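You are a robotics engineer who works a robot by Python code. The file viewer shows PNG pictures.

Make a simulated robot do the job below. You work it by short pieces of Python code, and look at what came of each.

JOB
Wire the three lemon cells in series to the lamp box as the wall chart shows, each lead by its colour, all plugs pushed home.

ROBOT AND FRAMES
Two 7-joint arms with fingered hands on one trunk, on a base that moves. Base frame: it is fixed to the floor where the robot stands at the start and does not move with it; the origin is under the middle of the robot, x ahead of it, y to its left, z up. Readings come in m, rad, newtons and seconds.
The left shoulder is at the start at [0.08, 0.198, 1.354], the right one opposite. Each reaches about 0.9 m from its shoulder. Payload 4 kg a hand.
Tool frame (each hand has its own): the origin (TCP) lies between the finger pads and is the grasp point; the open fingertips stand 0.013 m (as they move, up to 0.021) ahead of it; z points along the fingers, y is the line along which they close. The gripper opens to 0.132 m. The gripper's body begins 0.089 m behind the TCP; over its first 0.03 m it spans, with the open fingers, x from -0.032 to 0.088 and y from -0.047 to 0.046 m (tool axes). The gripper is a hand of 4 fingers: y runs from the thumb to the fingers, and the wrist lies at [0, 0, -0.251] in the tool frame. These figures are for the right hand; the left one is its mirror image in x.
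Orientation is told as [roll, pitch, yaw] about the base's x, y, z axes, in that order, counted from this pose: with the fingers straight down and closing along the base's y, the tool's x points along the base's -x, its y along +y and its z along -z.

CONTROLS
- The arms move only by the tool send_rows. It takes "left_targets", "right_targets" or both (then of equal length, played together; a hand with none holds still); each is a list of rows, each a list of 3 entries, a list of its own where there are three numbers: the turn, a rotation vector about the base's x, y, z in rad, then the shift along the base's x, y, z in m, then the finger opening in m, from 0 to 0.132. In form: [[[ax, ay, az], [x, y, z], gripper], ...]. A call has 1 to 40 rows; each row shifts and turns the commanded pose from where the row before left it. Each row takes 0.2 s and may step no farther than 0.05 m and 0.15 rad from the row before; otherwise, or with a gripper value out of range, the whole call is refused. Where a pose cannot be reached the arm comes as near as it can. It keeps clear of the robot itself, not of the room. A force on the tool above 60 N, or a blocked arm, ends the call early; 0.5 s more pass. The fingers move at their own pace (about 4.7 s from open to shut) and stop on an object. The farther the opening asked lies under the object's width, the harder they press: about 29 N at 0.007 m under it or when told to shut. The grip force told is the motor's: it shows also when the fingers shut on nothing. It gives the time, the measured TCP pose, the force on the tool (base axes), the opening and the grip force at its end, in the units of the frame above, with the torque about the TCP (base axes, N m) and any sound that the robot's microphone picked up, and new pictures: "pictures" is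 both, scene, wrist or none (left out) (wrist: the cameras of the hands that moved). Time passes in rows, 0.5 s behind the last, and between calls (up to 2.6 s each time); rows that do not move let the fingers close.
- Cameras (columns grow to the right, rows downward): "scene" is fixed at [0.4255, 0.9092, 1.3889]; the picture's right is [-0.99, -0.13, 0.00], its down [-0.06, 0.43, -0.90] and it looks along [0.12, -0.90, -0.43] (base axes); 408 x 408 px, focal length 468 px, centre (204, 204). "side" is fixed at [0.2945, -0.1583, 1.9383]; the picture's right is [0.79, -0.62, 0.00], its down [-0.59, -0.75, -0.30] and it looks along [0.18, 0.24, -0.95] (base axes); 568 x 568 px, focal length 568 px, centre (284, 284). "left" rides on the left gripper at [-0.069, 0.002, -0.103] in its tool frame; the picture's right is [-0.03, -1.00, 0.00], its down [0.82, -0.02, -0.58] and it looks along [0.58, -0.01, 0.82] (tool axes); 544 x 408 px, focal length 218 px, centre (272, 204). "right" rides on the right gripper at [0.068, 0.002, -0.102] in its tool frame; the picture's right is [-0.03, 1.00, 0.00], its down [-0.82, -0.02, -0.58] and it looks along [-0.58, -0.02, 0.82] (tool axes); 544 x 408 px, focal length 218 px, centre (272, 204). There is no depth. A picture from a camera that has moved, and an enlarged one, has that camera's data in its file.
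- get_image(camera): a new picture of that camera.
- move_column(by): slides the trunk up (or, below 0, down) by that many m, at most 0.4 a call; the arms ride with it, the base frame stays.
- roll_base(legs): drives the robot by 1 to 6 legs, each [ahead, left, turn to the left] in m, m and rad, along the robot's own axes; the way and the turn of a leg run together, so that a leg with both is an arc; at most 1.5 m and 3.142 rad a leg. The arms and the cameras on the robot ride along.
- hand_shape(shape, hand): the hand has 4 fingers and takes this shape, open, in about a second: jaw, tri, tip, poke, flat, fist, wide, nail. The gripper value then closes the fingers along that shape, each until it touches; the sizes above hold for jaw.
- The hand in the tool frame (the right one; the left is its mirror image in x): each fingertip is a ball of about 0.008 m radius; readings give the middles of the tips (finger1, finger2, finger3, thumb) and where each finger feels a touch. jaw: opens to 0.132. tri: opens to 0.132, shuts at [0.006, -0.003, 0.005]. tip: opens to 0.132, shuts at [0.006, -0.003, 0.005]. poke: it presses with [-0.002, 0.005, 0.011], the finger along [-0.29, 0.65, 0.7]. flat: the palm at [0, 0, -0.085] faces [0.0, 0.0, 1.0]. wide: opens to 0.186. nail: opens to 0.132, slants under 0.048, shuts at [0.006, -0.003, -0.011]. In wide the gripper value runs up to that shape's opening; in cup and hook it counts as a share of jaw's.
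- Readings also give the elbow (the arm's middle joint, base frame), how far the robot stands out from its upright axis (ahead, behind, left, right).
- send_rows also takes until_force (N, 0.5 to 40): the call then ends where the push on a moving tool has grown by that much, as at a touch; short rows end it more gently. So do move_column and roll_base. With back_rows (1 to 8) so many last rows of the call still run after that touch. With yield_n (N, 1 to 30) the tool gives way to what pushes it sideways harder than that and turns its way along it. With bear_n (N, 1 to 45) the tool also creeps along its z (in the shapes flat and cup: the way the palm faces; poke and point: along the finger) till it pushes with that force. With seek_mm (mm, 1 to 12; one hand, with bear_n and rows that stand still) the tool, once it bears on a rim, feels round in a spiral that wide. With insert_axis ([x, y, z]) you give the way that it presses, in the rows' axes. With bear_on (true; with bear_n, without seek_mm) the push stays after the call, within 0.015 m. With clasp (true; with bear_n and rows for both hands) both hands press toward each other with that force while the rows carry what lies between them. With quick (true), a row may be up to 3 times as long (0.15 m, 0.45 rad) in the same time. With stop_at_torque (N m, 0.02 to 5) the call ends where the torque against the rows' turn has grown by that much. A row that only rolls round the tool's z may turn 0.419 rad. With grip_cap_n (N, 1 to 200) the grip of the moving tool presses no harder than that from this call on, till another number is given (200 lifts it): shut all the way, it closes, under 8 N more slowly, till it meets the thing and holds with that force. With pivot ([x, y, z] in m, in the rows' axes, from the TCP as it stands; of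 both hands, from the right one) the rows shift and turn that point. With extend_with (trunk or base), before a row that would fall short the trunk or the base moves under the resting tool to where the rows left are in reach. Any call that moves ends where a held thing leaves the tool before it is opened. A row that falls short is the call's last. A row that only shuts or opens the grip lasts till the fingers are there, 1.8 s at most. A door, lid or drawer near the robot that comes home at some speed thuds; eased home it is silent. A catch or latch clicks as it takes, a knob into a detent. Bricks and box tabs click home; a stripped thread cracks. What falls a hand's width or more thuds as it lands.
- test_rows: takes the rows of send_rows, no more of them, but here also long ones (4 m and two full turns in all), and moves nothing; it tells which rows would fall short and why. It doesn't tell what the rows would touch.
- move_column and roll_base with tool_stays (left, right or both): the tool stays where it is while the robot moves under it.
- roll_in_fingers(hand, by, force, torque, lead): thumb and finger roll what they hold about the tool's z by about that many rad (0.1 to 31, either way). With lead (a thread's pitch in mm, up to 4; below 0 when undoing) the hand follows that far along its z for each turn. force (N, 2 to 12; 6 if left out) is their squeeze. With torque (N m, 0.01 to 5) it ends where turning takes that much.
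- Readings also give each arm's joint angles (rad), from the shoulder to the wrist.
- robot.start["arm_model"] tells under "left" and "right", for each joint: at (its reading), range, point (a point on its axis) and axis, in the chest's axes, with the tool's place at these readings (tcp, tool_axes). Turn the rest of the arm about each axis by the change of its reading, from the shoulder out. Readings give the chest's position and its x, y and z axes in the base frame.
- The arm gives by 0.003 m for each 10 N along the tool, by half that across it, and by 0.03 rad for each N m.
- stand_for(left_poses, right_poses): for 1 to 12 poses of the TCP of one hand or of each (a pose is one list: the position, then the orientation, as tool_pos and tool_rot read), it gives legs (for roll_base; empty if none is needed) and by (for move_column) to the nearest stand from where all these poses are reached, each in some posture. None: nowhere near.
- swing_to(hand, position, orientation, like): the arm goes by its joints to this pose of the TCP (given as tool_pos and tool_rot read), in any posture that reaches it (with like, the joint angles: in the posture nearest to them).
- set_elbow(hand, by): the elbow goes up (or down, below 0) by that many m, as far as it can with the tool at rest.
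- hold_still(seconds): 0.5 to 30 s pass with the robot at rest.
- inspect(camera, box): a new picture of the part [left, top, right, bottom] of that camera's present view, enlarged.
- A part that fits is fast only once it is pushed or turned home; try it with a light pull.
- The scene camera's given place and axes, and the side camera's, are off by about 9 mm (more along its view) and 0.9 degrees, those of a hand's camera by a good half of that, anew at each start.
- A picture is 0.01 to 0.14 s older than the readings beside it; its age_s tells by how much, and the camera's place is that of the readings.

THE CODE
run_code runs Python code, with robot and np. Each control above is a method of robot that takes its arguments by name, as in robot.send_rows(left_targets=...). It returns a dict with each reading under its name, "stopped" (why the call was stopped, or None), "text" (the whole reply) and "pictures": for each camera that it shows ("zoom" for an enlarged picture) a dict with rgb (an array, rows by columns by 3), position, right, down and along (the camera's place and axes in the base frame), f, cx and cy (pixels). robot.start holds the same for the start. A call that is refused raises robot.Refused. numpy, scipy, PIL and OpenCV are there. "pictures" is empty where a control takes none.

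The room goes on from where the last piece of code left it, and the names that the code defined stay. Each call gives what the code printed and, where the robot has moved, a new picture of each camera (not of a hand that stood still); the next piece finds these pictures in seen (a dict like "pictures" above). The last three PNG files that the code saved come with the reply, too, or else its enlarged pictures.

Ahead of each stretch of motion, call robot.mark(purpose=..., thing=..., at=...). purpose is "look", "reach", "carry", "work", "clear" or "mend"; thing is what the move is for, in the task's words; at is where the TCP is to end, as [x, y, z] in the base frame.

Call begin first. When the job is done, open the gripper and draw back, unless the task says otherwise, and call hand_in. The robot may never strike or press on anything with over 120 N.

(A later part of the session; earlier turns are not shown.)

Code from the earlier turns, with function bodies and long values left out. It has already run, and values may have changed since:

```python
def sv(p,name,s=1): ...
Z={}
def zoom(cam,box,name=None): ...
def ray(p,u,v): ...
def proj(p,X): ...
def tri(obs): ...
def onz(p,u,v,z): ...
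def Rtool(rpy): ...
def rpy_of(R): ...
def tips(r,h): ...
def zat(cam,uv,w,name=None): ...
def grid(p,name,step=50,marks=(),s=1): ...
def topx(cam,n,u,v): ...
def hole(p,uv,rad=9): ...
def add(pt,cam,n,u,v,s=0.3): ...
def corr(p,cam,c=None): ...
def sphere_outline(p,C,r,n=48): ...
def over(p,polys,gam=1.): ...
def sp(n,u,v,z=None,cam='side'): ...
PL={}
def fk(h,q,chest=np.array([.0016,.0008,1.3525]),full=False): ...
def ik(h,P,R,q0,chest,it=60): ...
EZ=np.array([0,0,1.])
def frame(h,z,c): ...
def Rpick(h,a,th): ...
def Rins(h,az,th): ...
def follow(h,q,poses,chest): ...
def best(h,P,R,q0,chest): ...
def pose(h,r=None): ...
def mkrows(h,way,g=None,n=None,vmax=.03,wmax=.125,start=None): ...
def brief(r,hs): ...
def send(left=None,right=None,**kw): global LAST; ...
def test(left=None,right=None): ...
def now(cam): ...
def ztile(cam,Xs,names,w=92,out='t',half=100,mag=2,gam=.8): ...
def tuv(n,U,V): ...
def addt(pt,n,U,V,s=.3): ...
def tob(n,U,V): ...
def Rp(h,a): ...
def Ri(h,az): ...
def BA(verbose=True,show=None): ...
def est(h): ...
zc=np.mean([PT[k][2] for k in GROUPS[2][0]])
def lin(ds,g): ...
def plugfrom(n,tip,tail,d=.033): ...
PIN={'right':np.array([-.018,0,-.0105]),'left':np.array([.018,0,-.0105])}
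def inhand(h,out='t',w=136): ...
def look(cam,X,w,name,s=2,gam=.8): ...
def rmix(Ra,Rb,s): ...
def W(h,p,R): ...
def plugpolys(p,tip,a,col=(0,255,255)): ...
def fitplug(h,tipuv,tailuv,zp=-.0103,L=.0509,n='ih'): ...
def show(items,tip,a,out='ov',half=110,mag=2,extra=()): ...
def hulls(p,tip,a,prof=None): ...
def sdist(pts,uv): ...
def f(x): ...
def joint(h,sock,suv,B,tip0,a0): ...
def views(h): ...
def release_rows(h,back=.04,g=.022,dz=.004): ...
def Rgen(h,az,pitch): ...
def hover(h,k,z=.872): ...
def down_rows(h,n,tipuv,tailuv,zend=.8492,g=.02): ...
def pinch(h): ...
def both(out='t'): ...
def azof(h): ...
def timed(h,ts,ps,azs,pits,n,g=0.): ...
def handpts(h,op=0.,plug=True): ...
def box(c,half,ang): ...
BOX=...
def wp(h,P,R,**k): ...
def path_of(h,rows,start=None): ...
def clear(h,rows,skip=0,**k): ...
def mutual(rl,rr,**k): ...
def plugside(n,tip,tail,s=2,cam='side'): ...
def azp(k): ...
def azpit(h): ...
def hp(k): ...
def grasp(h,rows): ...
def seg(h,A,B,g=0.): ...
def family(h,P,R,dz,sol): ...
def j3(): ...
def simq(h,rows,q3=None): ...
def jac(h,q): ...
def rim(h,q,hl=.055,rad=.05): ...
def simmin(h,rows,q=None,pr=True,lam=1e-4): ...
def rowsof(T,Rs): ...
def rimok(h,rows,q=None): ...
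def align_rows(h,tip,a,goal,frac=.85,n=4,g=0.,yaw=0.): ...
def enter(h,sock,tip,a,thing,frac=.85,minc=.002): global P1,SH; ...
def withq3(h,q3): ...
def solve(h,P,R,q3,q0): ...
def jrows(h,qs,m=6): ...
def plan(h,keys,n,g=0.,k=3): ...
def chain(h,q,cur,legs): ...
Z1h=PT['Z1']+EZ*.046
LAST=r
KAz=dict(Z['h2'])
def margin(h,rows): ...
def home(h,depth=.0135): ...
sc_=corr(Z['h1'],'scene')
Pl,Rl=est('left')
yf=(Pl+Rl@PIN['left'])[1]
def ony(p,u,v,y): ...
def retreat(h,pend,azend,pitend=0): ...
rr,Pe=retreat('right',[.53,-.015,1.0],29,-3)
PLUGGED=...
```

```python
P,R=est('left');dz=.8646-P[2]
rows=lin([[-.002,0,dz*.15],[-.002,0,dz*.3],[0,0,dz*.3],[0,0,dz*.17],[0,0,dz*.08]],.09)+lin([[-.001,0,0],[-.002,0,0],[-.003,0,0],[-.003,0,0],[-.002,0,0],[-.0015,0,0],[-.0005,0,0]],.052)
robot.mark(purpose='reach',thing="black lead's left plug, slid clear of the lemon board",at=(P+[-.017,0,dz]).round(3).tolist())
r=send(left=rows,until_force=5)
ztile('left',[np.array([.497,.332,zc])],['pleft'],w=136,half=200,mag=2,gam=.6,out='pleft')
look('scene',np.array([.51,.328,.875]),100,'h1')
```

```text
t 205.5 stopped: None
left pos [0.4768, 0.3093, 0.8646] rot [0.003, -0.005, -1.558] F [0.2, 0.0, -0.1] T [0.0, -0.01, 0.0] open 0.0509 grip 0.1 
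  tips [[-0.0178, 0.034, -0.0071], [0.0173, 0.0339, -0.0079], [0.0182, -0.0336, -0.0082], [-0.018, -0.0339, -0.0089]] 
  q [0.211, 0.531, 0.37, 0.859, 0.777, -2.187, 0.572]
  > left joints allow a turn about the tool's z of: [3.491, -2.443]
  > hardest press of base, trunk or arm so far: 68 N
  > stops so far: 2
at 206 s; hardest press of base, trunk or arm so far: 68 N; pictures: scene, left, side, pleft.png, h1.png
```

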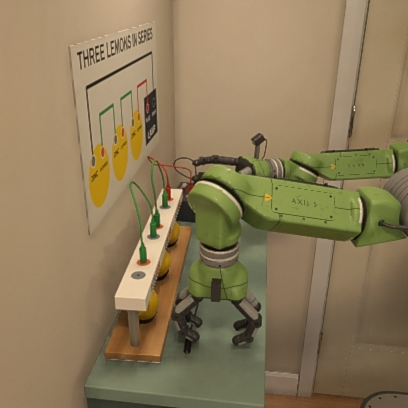

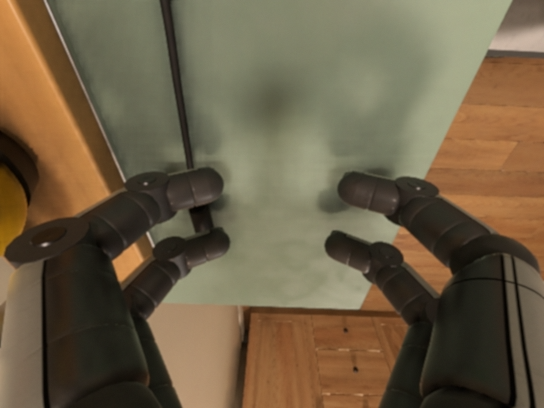

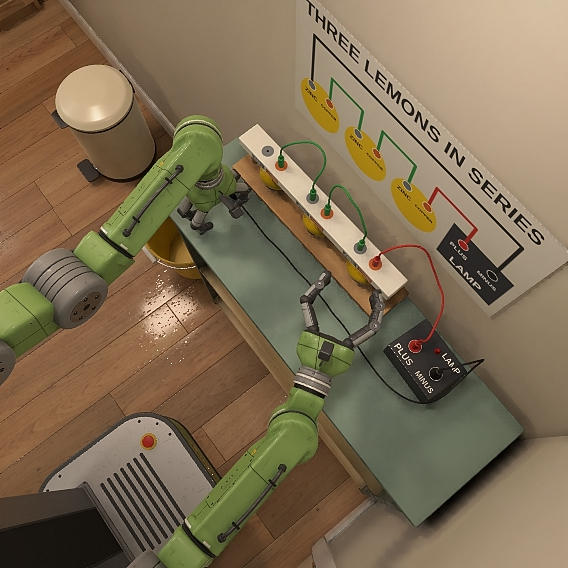

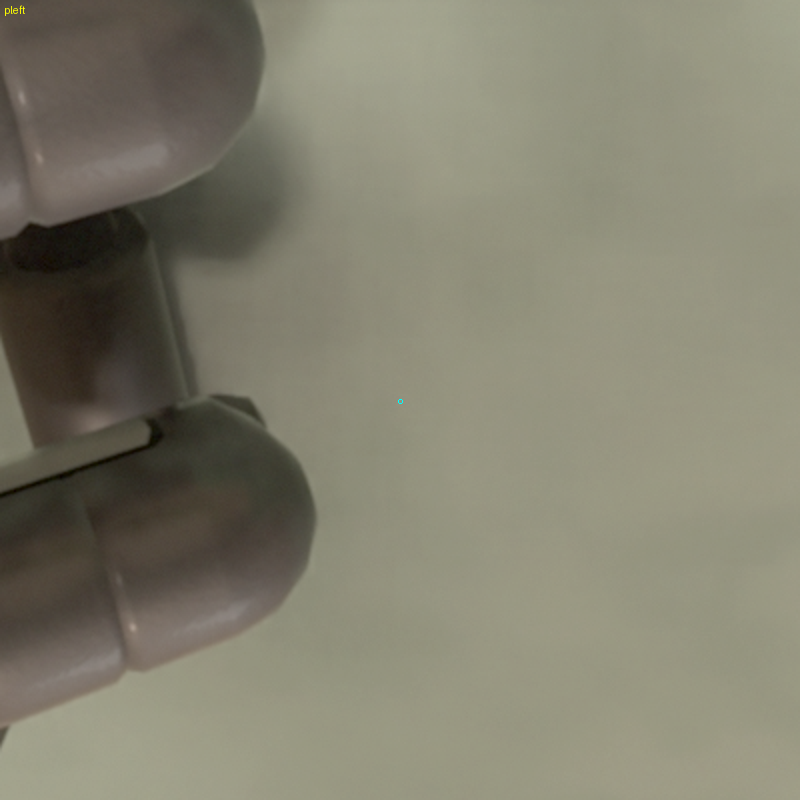

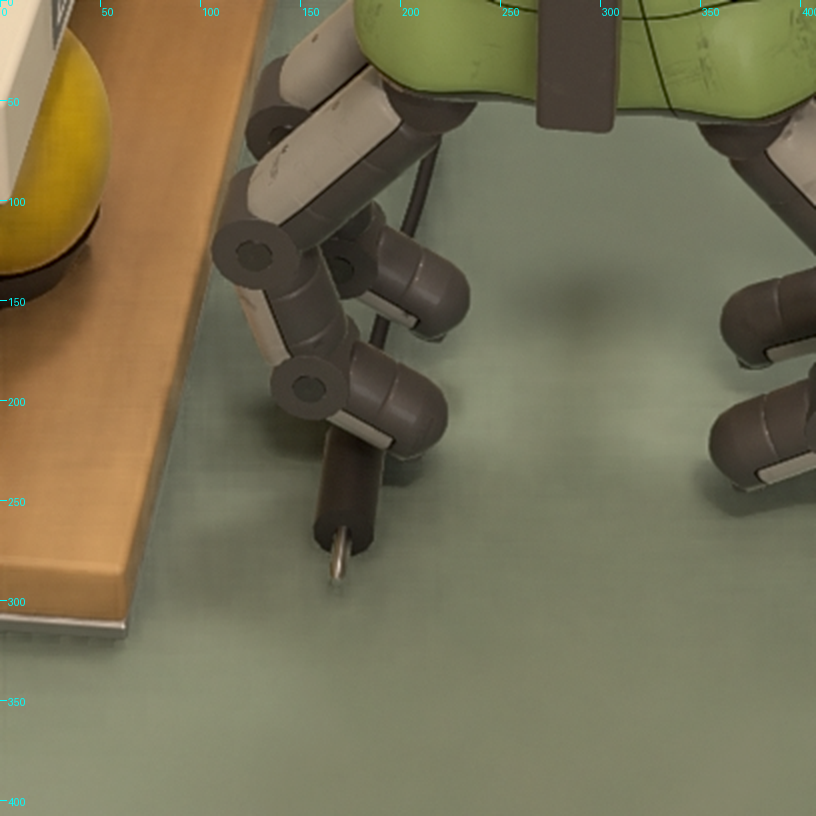

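```python
f_=sp('h1',171.5,267.5,cam='scene');t_=sp('h1',169,289,cam='scene');r_=sp('h1',178,218,cam='scene');print(t_,f_,r_)
xp=f_[0]+(r_[0]-f_[0])*.7;P,R=est('left');dx=xp+.0165-.048-P[0];print(xp,dx)
up=lin([[0,0,.005],[dx*.1,0,.008],[dx*.25,0,.004],[dx*.3,0,0],[dx*.25,0,0],[dx*.1,0,0],[0,0,-.002],[0,0,-.005],[0,0,-.006],[0,0,-.003],[0,0,-.001]],.08)
sw=lin([[-x,0,0] for x in(.002,.004,.005,.005,.005,.004,.002)],.08)
robot.mark(purpose='mend',thing="black lead's left plug, slid clear of the lemon board",at=(P+[dx-.027,0,0]).round(3).tolist())
r=send(left=up+sw,until_force=5)
ztile('left',[np.array([.497,.332,zc])],['pleft'],w=136,half=200,mag=2,gam=.6,out='pleft')
look('scene',np.array([.505,.328,.875]),100,'h1')
```

```text
[0.5201 0.3574 0.8573] [0.521  0.3455 0.8573] [0.523  0.3168 0.8573]
0.5224268706029054 0.015060449036411627
t 209.7 stopped: None
left pos [0.4647, 0.3108, 0.8651] rot [0.003, -0.005, -1.558] F [0.3, 0.6, 0.0] T [-0.01, -0.03, 0.0] open 0.0801 grip 0.0 
  tips [[-0.0179, 0.0482, 0.0052], [0.0184, 0.048, 0.0044], [0.018, -0.0484, 0.0051], [-0.0181, -0.0481, 0.0054]] 
  q [0.216, 0.464, 0.426, 0.892, 0.798, -2.222, 0.588]
  > left joints allow a turn about the tool's z of: [3.665, -2.443]
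  > hardest press of base, trunk or arm so far: 68 N
  > stops so far: 2
at 210 s; hardest press of base, trunk or arm so far: 68 N; pictures: scene, left, side, pleft.png, h1.png
```

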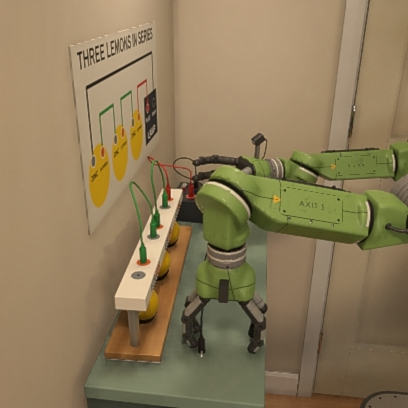

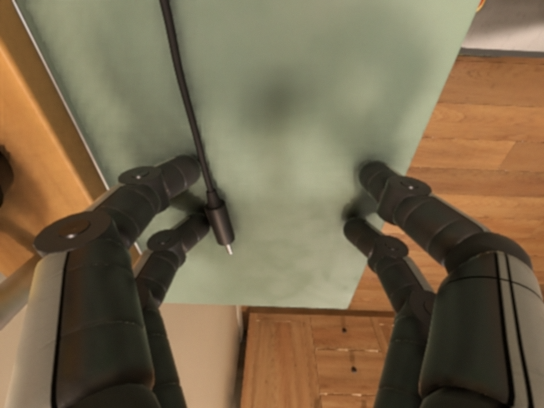

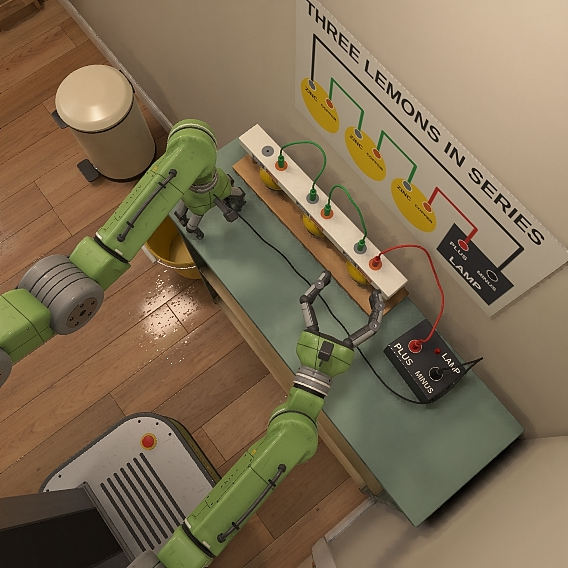

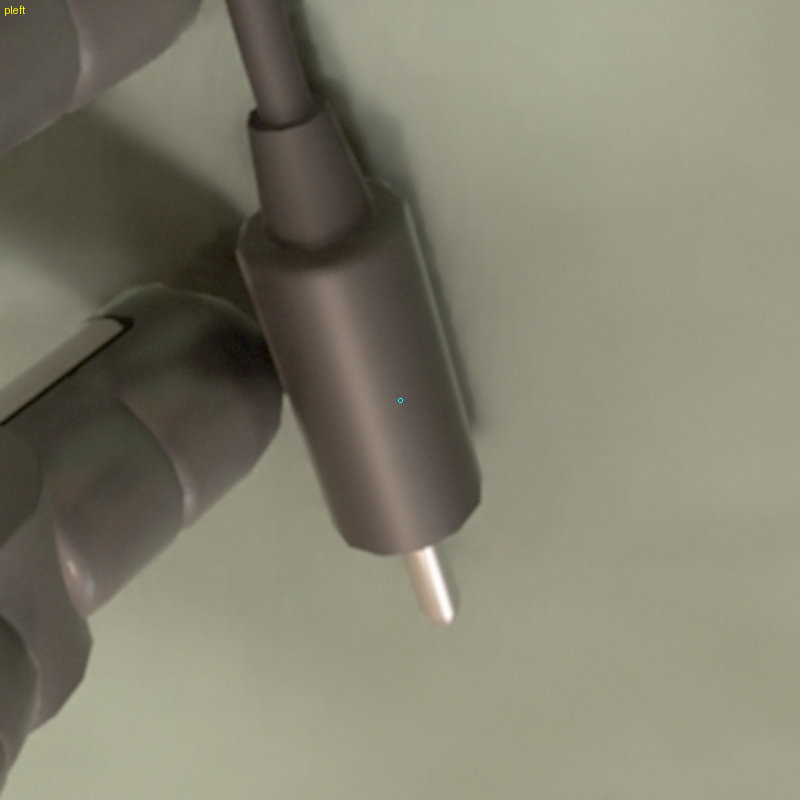

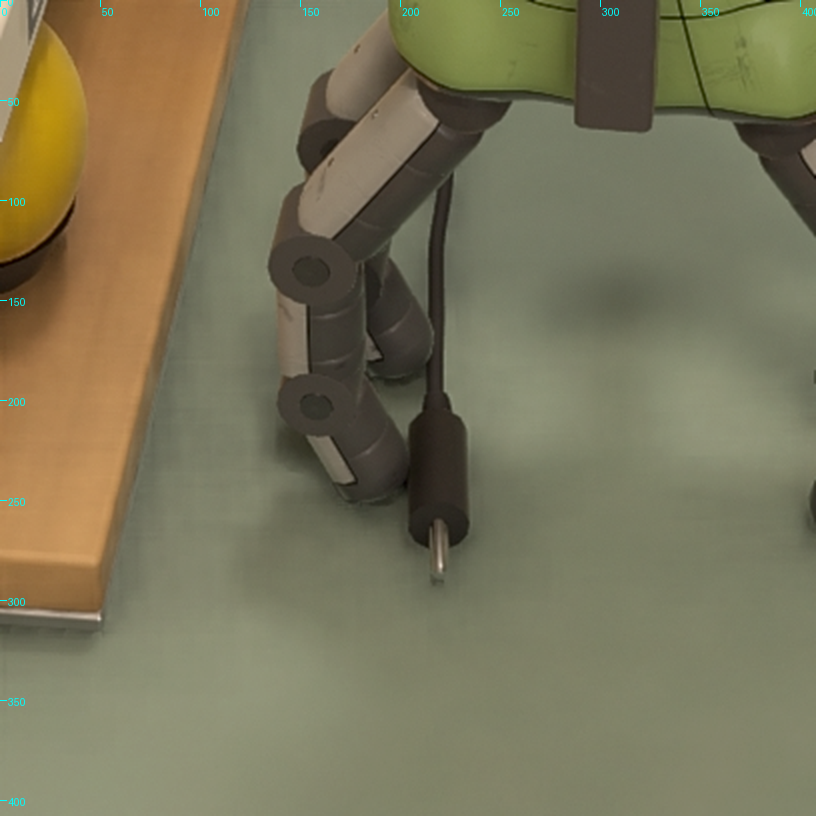

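```python
PL['kA']=plugfrom('pleft',(443,622),(289,111));BOX['board']=box([.612,.156,.861],[.046,.22,.0095],2.2)
rows=mkrows('left',[hover('left','kA',.866)],g=.02,n=11,start=est('left'))
if clear('left',rows+lin([[0,0,-.016]],.02),op=.006,plug=False)>.002 and margin('left',rows)>.1:
    robot.mark(purpose='reach',thing="black lead's left plug",at=hover('left','kA',.847)[0].round(3).tolist())
    r=send(left=rows)
    c,a=PL['kA'];ztile('left',[c+a*.004],['pleft'],w=136,half=170,mag=2,gam=.6,out='pleft')
look('side',np.array([.59,-.21,.91]),140,'h2');look('scene',np.array([.6,-.21,.95]),80,'h1')
```

```text
len 0.0512 pinch [0.5    0.324  0.8573] ang 97.9
left clear {'bar': (0.0282, 11), 'board': (0.0025, 12), 'table': (0.0025, 12), 'lemon0': (0.0056, 12)}
  margin 0.64 j6 max joint step 0.03
t 212.4 stopped: None
left pos [0.5022, 0.3062, 0.8656] rot [0.0, 0.003, -1.434] F [-0.8, 0.0, -0.2] T [-0.01, 0.01, 0.0] open 0.0183 grip 0.0 
  tips [[-0.0184, 0.0182, -0.0107], [0.0181, 0.0188, -0.0109], [0.0174, -0.0178, -0.0114], [-0.018, -0.0182, -0.0104]] 
  q [0.192, 0.672, 0.297, 0.716, 0.698, -2.07, 0.646]
  > left joints allow a turn about the tool's z of: [3.665, -2.443]
  > hardest press of base, trunk or arm so far: 68 N
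  > stops so far: 2
at 212 s; hardest press of base, trunk or arm so far: 68 N; pictures: scene, left, side, pleft.png, h2.png, h1.png
```

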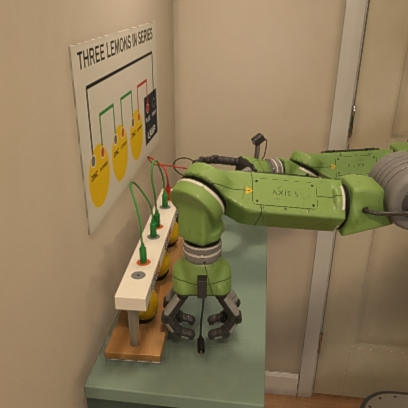

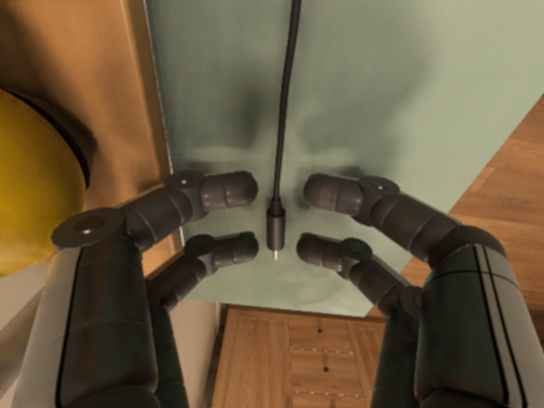

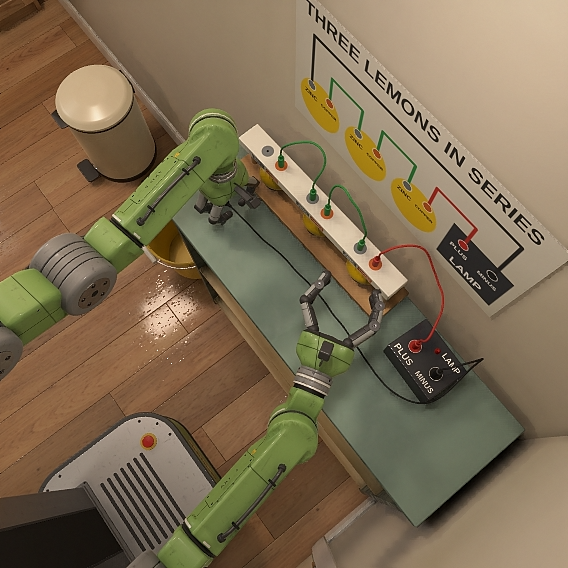

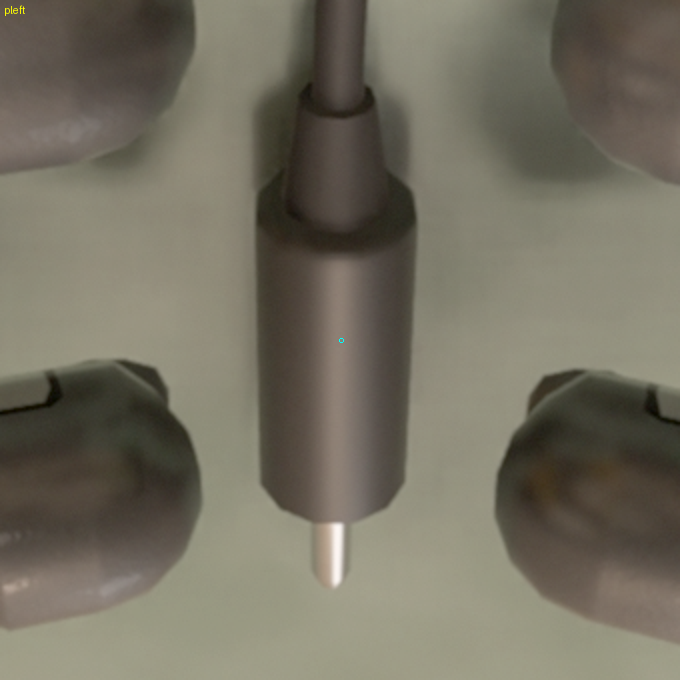

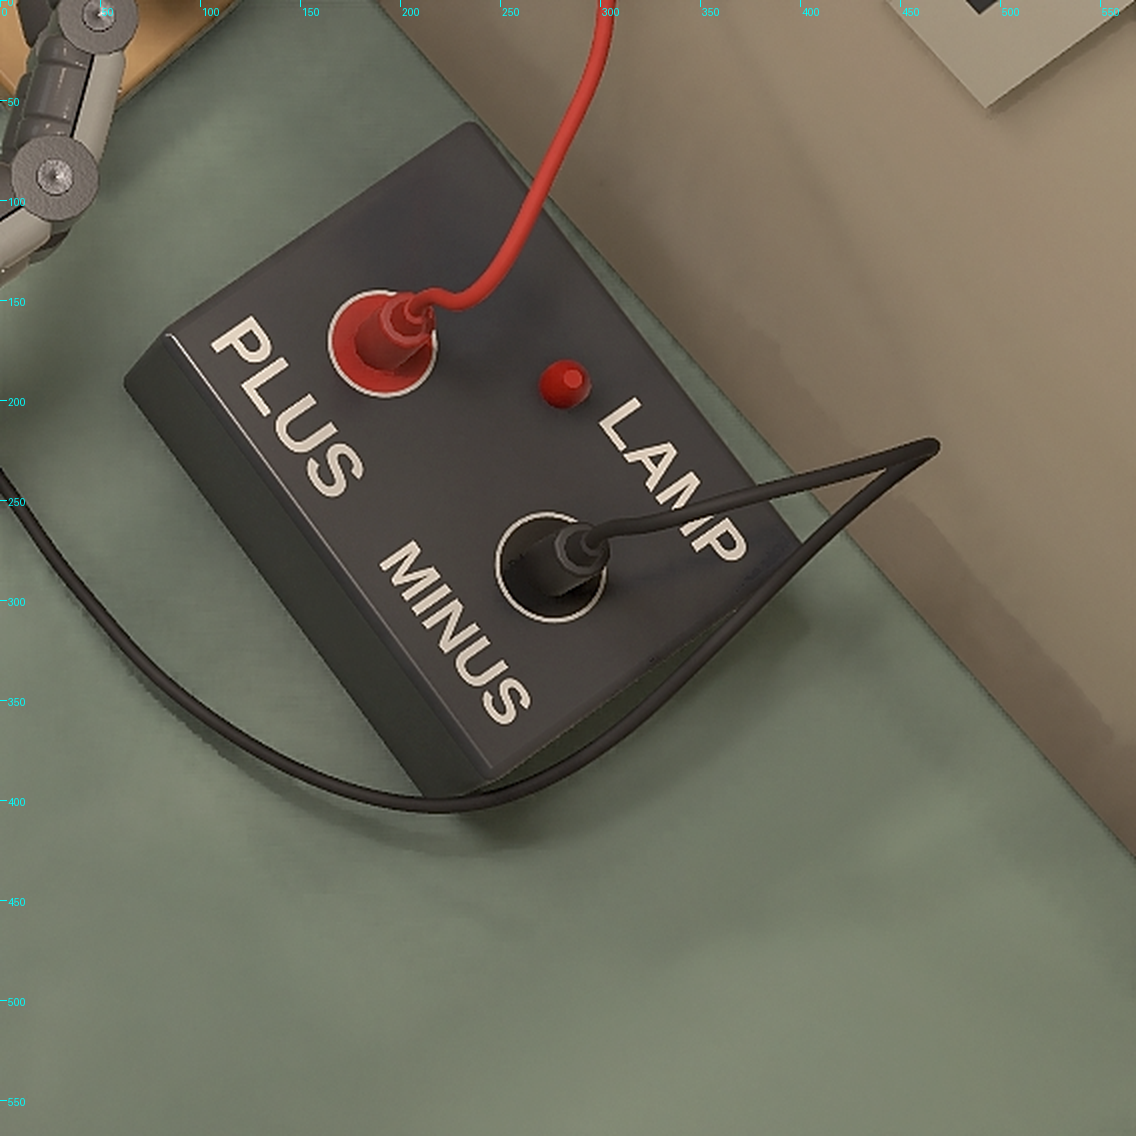

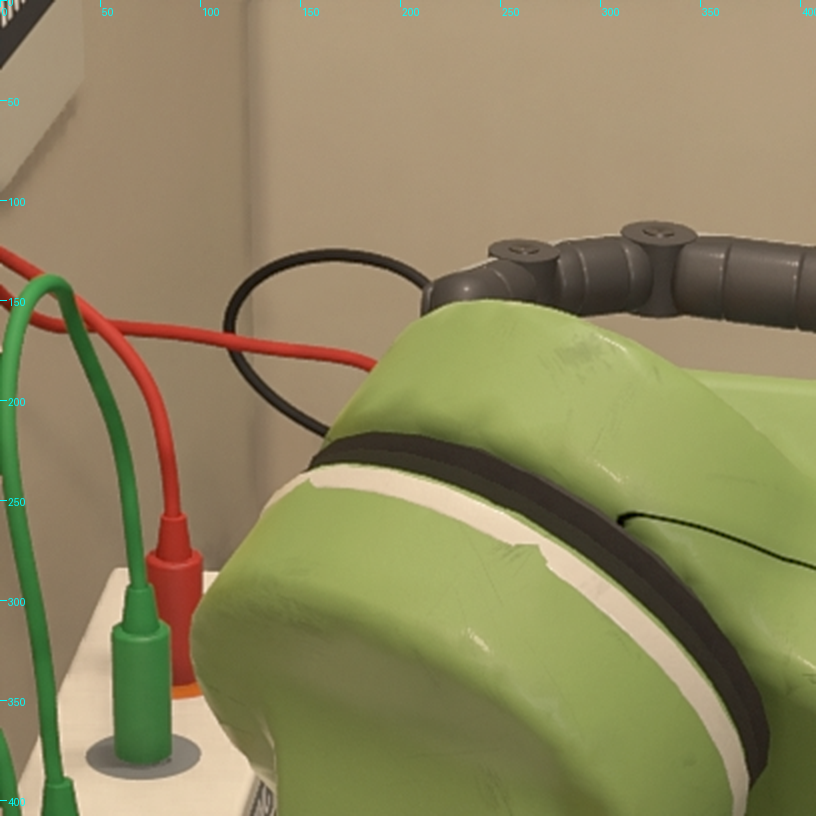

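```python
rows=down_rows('left','pleft',(331,587),(337,100),zend=.8485)
clear('left',rows,0,plug=False,op=.02)
print(path_of('left',rows)[-1][0])
```

```text
len 0.0512 pinch [0.5007 0.3237 0.8573] ang 99.4
left d [ 0.0013  0.0002 -0.0172] rv [-0.003  -0.0005  0.0281]
left clear {'bar': (0.0227, 0), 'board': (-0.0091, 4), 'table': (0.001, 6), 'lemon0': (-0.007, 3)}
[0.5036 0.3062 0.8485]
at 212 s; hardest press of base, trunk or arm so far: 68 N; pictures: none, as the robot has not moved
```

```python
for op in [0,.005,.01,.02]:
    print(op); clear('left',rows,0,plug=False,op=op)
clear('left',rows,0,plug=False)
print(BOX)
print(LAST['text'])
```

```text
0
left clear {'bar': (0.0299, 3), 'board': (0.0049, 6), 'table': (0.001, 6), 'lemon0': (0.0089, 3)}
0.005
left clear {'bar': (0.029, 0), 'board': (0.0017, 6), 'table': (0.001, 6), 'lemon0': (0.0049, 3)}
0.01
left clear {'bar': (0.0268, 0), 'board': (-0.003, 6), 'table': (0.001, 6), 'lemon0': (0.001, 6)}
0.02
left clear {'bar': (0.0227, 0), 'board': (-0.0091, 4), 'table': (0.001, 6), 'lemon0': (-0.007, 3)}
left clear {'bar': (0.0299, 3), 'board': (0.0049, 6), 'table': (0.001, 6), 'lemon0': (0.0089, 3)}
{'bar': (array([0.612 , 0.156 , 0.9585]), array([0.0235, 0.208 , 0.0115]), array([[ 0.9993, -0.0384,  0.    ],
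       [ 0.0384,  0.9993,  0.    ],
       [ 0.    ,  0.    ,  1.    ]])), 'board': (array([0.612, 0.156, 0.861]), array([0.046 , 0.22  , 0.0095]), array([[ 0.9993, -0.0384,  0.    ],
       [ 0.0384,  0.9993,  0.    ],
       [ 0.    ,  0.    ,  1.    ]])), 'lamp': (array([ 0.594, -0.177,  0.881]), array([0.044 , 0.061 , 0.0305]), array([[ 0.9973,  0.0732,  0.    ],
       [-0.0732,  0.9973, -0.    ],
       [-0.    ,  0.    ,  1.    ]])), 'table': (array([0.53 , 0.022, 0.83 ]), array([0.135, 0.41 , 0.021]), array([[1., 0., 0.],
       [0., 1., 0.],
       [0., 0., 1.]])), 'wall': (array([0.78, 0.  , 1.  ]), array([0.1, 1. , 1. ]), array([[1., 0., 0.],
       [0., 1., 0.],
       [0., 0., 1.]])), 'wallR': (array([ 0.4  , -0.505,  1.   ]), array([1. , 0.1, 1. ]), array([[1., 0., 0.],
       [0., 1., 0.],
       [0., 0., 1.]])), 'lemon0': (array([0.607 , 0.2858, 0.9   ]), array([0.03 , 0.042, 0.03 ]), array([[ 0.9993, -0.0384,  0.    ],
       [ 0.0384,  0.9993,  0.    ],
       [ 0.    ,  0.    ,  1.    ]])), 'lemon1': (array([0.6119, 0.1561, 0.9   ]), array([0.03 , 0.042, 0.03 ]), array([[ 0.9993, -0.0384,  0.    ],
       [ 0.0384,  0.9993,  0.    ],
       [ 0.    ,  0.    ,  1.    ]])), 'lemon2': (array([0.6169, 0.0263, 0.9   ]), array([0.03 , 0.042, 0.03 ]), array([[ 0.9993, -0.0384,  0.    ],
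       [ 0.0384,  0.9993,  0.    ],
       [ 0.    ,  0.    ,  1.    ]]))}
time_s: 212.4
left_tool_pos: [0.5022, 0.3062, 0.8656]
left_tool_rot: [0.0, 0.003, -1.434]
left_force: [-0.8, 0.0, -0.2]
left_torque: [-0.01, 0.01, 0.0]
left_opening: 0.0183
left_gripper_force: 0.0
left_shape: nail
left_fingertips: [[-0.0184, 0.0182, -0.0107], [0.0181, 0.0188, -0.0109], [0.0174, -0.0178, -0.0114], [-0.018, -0.0182, -0.0104]]
left_joint angles: [0.192, 0.672, 0.297, 0.716, 0.698, -2.07, 0.646]
left_elbow: [0.2004, 0.2455, 1.12]
right_tool_pos: [0.5387, -0.0111, 1.0187]
right_tool_rot: [-3.061, 1.515, 0.593]
right_force: [0.6, 0.8, 0.3]
right_torque: [0.0, -0.01, -0.03]
right_opening: 0.0696
right_gripper_force: 0.1
right_shape: nail
right_fingertips: [[0.0182, 0.0428, 0.0044], [-0.0185, 0.0424, 0.0037], [-0.0178, -0.0432, 0.0034], [0.0177, -0.0435, 0.0042]]
right_joint angles: [-0.169, -0.353, 1.08, 0.789, 1.983, -0.417, -0.197]
right_elbow: [0.0189, -0.1834, 1.0574]
left joints allow a turn about the tool's z of: [3.665, -2.443]
trunk travel left (down, up): [-0.724, 0.116]
robot x, y, heading: [-0.1386, -0.0003, 0.0]
stands out: [0.716, 0.275, 0.366, 0.275]
chest position: [-0.1368, 0.0003, 1.3163]
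chest axes: [[1.0, -0.0017, -0.0028], [0.0017, 1.0, -0.0005], [0.0028, 0.0005, 1.0]]
hardest press of base, trunk or arm so far: 68 N
stops so far: 2
at 212 s; hardest press of base, trunk or arm so far: 68 N; pictures: none, as the robot has not moved
```

```python
look('side',np.array([.52,.31,.86]),140,'h2',gam=.7)
look('scene',np.array([.52,.31,.87]),120,'h1',gam=.7)
p=robot.get_image(camera='left')['pictures']['left']
from PIL import Image
Image.fromarray(p['rgb']).resize((1088,816)).save('t.png')
```

```text
at 212 s; hardest press of base, trunk or arm so far: 68 N; pictures: h2.png, h1.png, t.png
```

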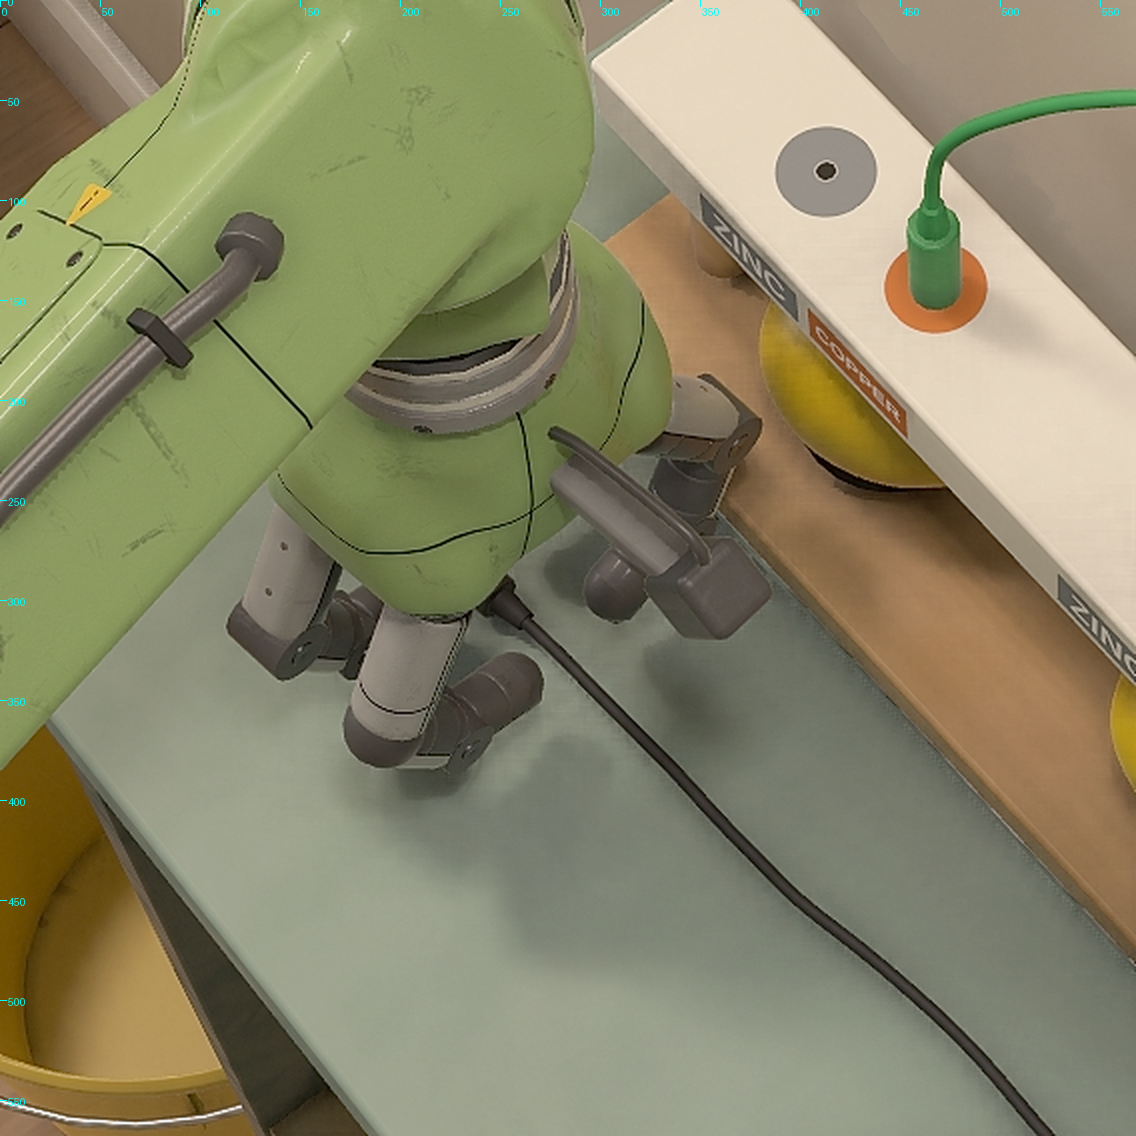

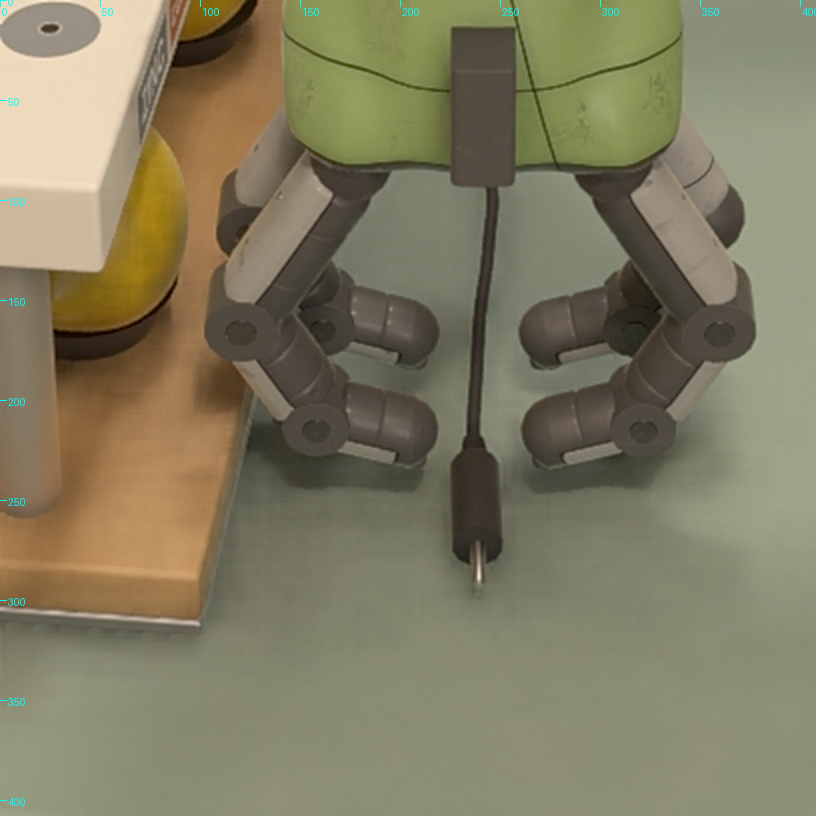

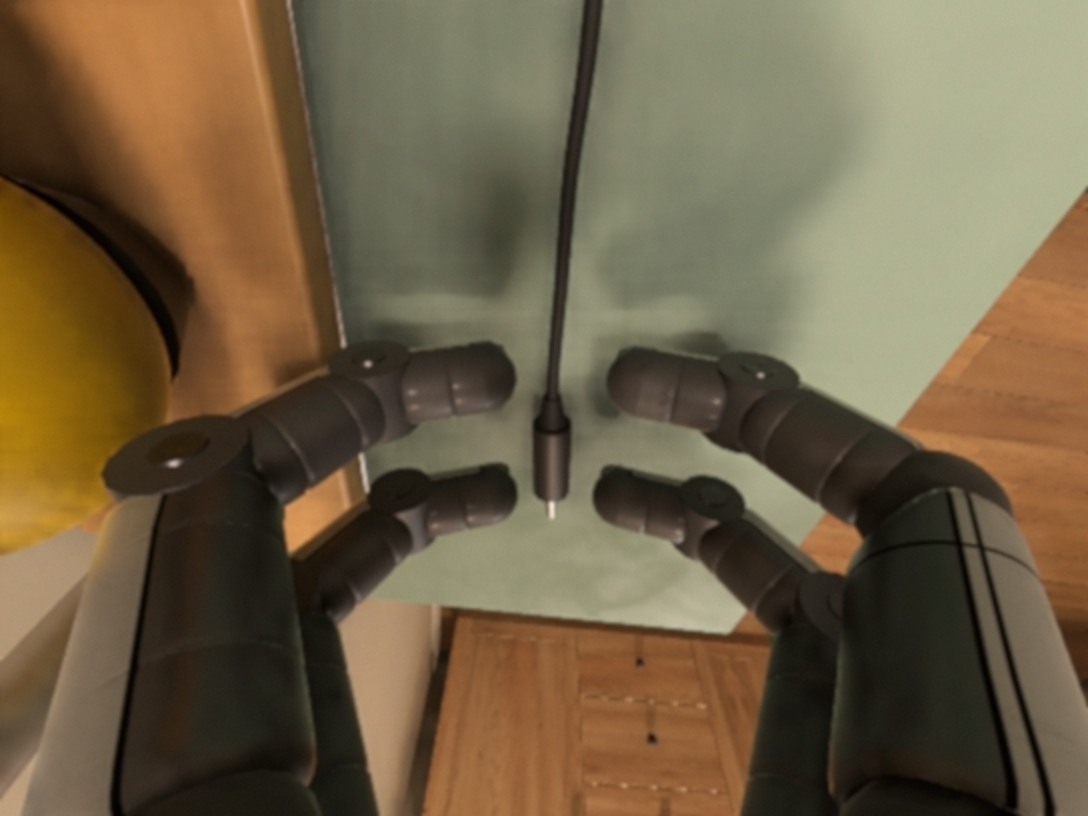

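```python
rows=down_rows('left','pleft',(331,587),(337,100),zend=.8485)
for r_ in rows: r_[1][0]*=.25
clear('left',rows,0,plug=False,op=.006)
robot.mark(purpose='reach',thing="black lead's free plug",at=path_of('left',rows)[-1][0].round(3).tolist())
ok=grasp('left',rows);print(ok)
inhand('left')
look('scene',np.array([.51,.315,.87]),100,'h1',gam=.7)
```

```text
len 0.0512 pinch [0.5007 0.3237 0.8573] ang 99.4
left d [ 0.0013  0.0002 -0.0172] rv [-0.003  -0.0005  0.0281]
left clear {'bar': (0.0286, 0), 'board': (0.0017, 6), 'table': (0.001, 6), 'lemon0': (0.0051, 3)}
t 213.8 stopped: None
left pos [0.5031, 0.3068, 0.8481] rot [-0.002, 0.001, -1.411] F [-0.3, 1.0, -0.3] T [-0.01, 0.01, 0.02] open 0.0183 grip 0.0 
  tips [[-0.0184, 0.0182, -0.0107], [0.0181, 0.0188, -0.0109], [0.0174, -0.0178, -0.0114], [-0.018, -0.0182, -0.0104]] 
  q [0.192, 0.691, 0.251, 0.705, 0.67, -2.018, 0.639]
  > left joints allow a turn about the tool's z of: [3.665, -2.443]
  > hardest press of base, trunk or arm so far: 68 N
  > stops so far: 2
t 214.5 stopped: None
left pos [0.5017, 0.3071, 0.8469] rot [0.0, -0.001, -1.411] F [0.1, -0.3, 4.9] T [-0.02, 0.02, -0.04] open 0.0184 grip 0.2 
  tips [[-0.0184, 0.0182, -0.0107], [0.0181, 0.0188, -0.0109], [0.0174, -0.0178, -0.0114], [-0.018, -0.0182, -0.0104]] 
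  q [0.194, 0.693, 0.246, 0.702, 0.665, -2.007, 0.634]
  > left_mean force: [0.49, 0.26, 0.88]
  > left_touch: [[-0.0191, 0.0161, -0.0032], -, [0.0185, -0.0156, -0.0027], [-0.0202, -0.0143, -0.0029]]
  > right_mean force: [-0.2, -0.08, 0.3]
  > left joints allow a turn about the tool's z of: [3.665, -2.443]
  > hardest press of base, trunk or arm so far: 68 N
  > stops so far: 2
t 216.3 stopped: None
left pos [0.5017, 0.307, 0.8471] rot [-0.001, -0.002, -1.412] F [0.5, 0.3, 2.7] T [-0.05, 0.02, 0.02] open 0.0018 grip 5.2 
  tips [[-0.0177, 0.0057, -0.0097], [0.018, 0.0109, -0.0109], [0.0176, -0.013, -0.0117], [-0.0179, -0.0076, -0.0101]] 
  q [0.194, 0.693, 0.248, 0.703, 0.668, -2.009, 0.634]
  > left_mean force: [0.35, -0.08, 2.76]
  > left_touch: [[-0.0182, 0.006, -0.0027], [0.0174, 0.0061, -0.0095], [0.0185, -0.0065, -0.0103], [-0.0194, -0.0068, -0.0031]]
  > right_mean force: [0.25, 0.61, -0.03]
  > left joints allow a turn about the tool's z of: [3.665, -2.443]
  > hardest press of base, trunk or arm so far: 68 N
  > stops so far: 2
True
at 217 s; hardest press of base, trunk or arm so far: 68 N; pictures: scene, left, side, t.png, h1.png
```

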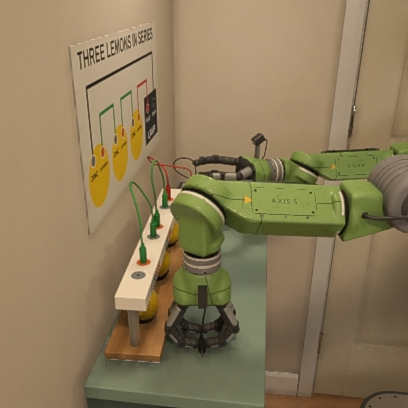

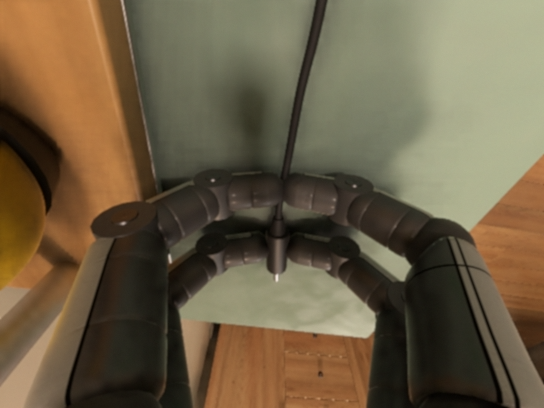

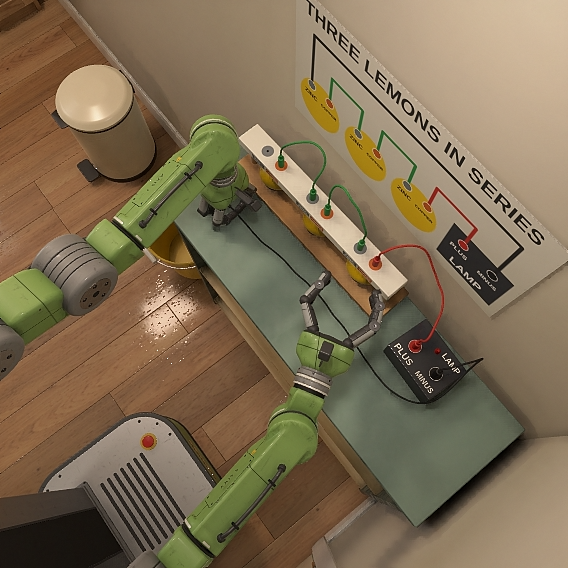

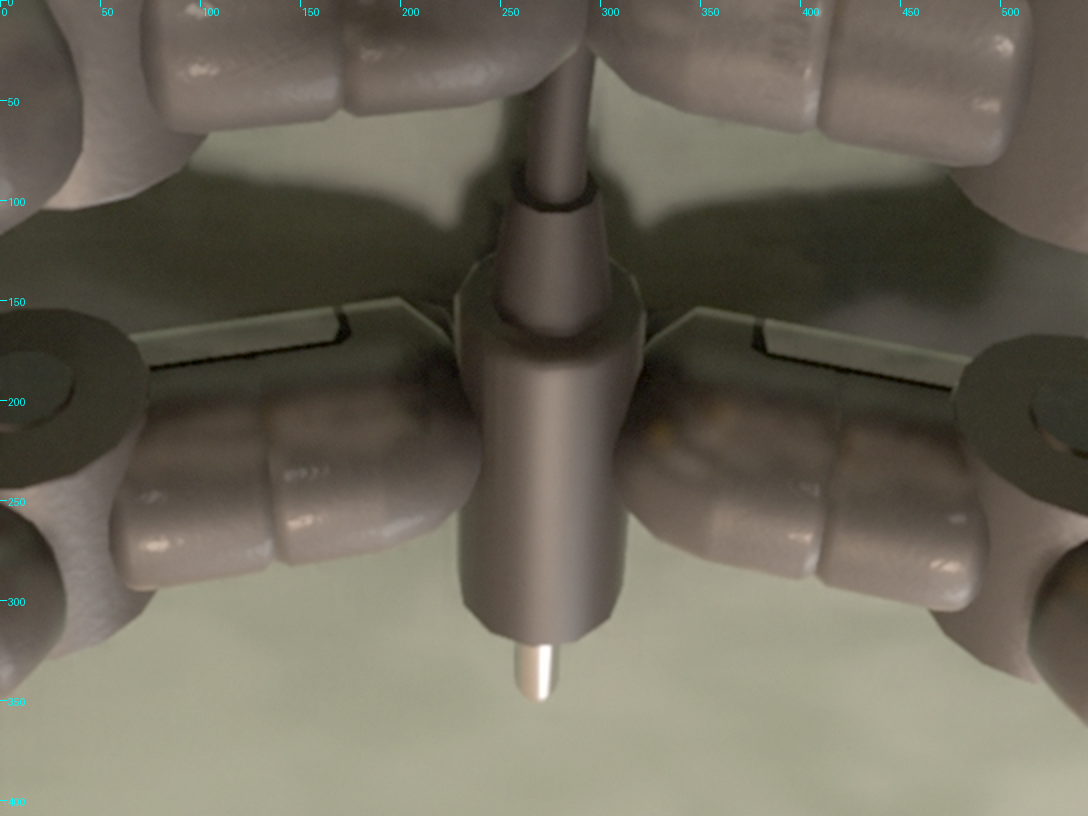

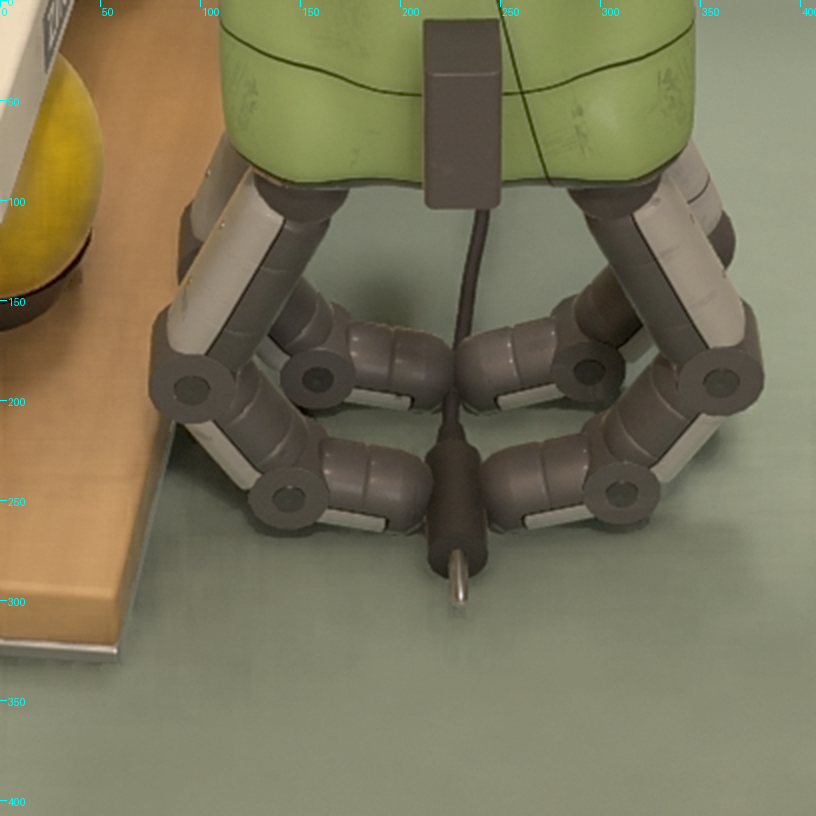

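```python
al=azof('left');print(al,pinch('left'))
rows,T,Rs=timed('left',[0,.13,.45,.75,1],[[.492,.322,.888],[.505,.31,.965],[.56,.312,1.018],Z1h],[al,al,-72,-48,-28],[90,88,52,18,-2],24)
clear('left',rows,3);rimok('left',rows);margin('left',rows)
mutual(rows,lin([[0,0,0]]*len(rows),.07),op=.02)
test(left=rows)
print(np.round(T,3))
```

```text
-80.90164067247224 [0.4991 0.3244 0.8572]
left max rot 0.118 max step 0.016
left clear {'bar': (0.0132, 24), 'board': (0.0222, 3), 'table': (0.0207, 3), 'lemon0': (0.0169, 3), 'C1': (0.0097, 24)}
left column clearance 0.160 end q [ 0.45  0.35  0.39  0.86  1.89 -1.09  0.31]
  margin 0.57 j4 max joint step 0.12
mutual [0.175 0.174 0.172 0.172 0.172 0.176 0.183 0.192 0.206 0.221 0.222 0.222 0.222 0.223 0.223 0.223 0.223 0.224 0.225 0.225 0.226 0.225 0.221 0.218 0.217]
TEST every row is in reach
left fingertips at the last pose, as now bent (base frame): [[0.608, 0.312, 1.051], [0.612, 0.316, 1.015], [0.601, 0.295, 1.015], [0.603, 0.299, 1.051]]
[[0.502 0.307 0.847]
 [0.501 0.306 0.85 ]
 [0.498 0.306 0.858]
 [0.496 0.305 0.869]
 [0.495 0.304 0.88 ]
 [0.496 0.302 0.892]
 [0.497 0.299 0.904]
 [0.499 0.296 0.918]
 [0.502 0.294 0.931]
 [0.505 0.292 0.945]
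 [0.508 0.29  0.957]
 [0.512 0.29  0.969]
 [0.517 0.291 0.981]
 [0.525 0.292 0.993]
 [0.535 0.294 1.006]
 [0.546 0.296 1.017]
 [0.556 0.298 1.025]
 [0.566 0.3   1.031]
 [0.575 0.301 1.032]
 [0.583 0.302 1.033]
 [0.591 0.302 1.034]
 [0.599 0.302 1.035]
 [0.607 0.302 1.035]
 [0.612 0.301 1.034]
 [0.615 0.301 1.034]]
at 217 s; hardest press of base, trunk or arm so far: 68 N; pictures: scene, side
```

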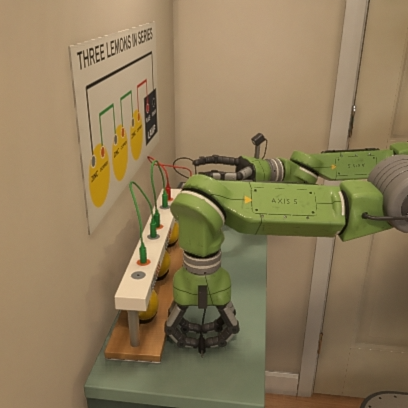

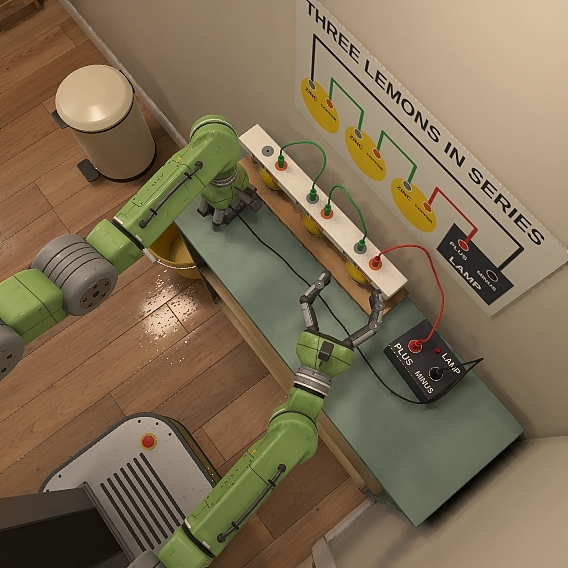

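```python
look('side',np.array([.58,-.17,.9]),170,'h2',gam=.7)
```

```text
at 217 s; hardest press of base, trunk or arm so far: 68 N; pictures: h2.png
```

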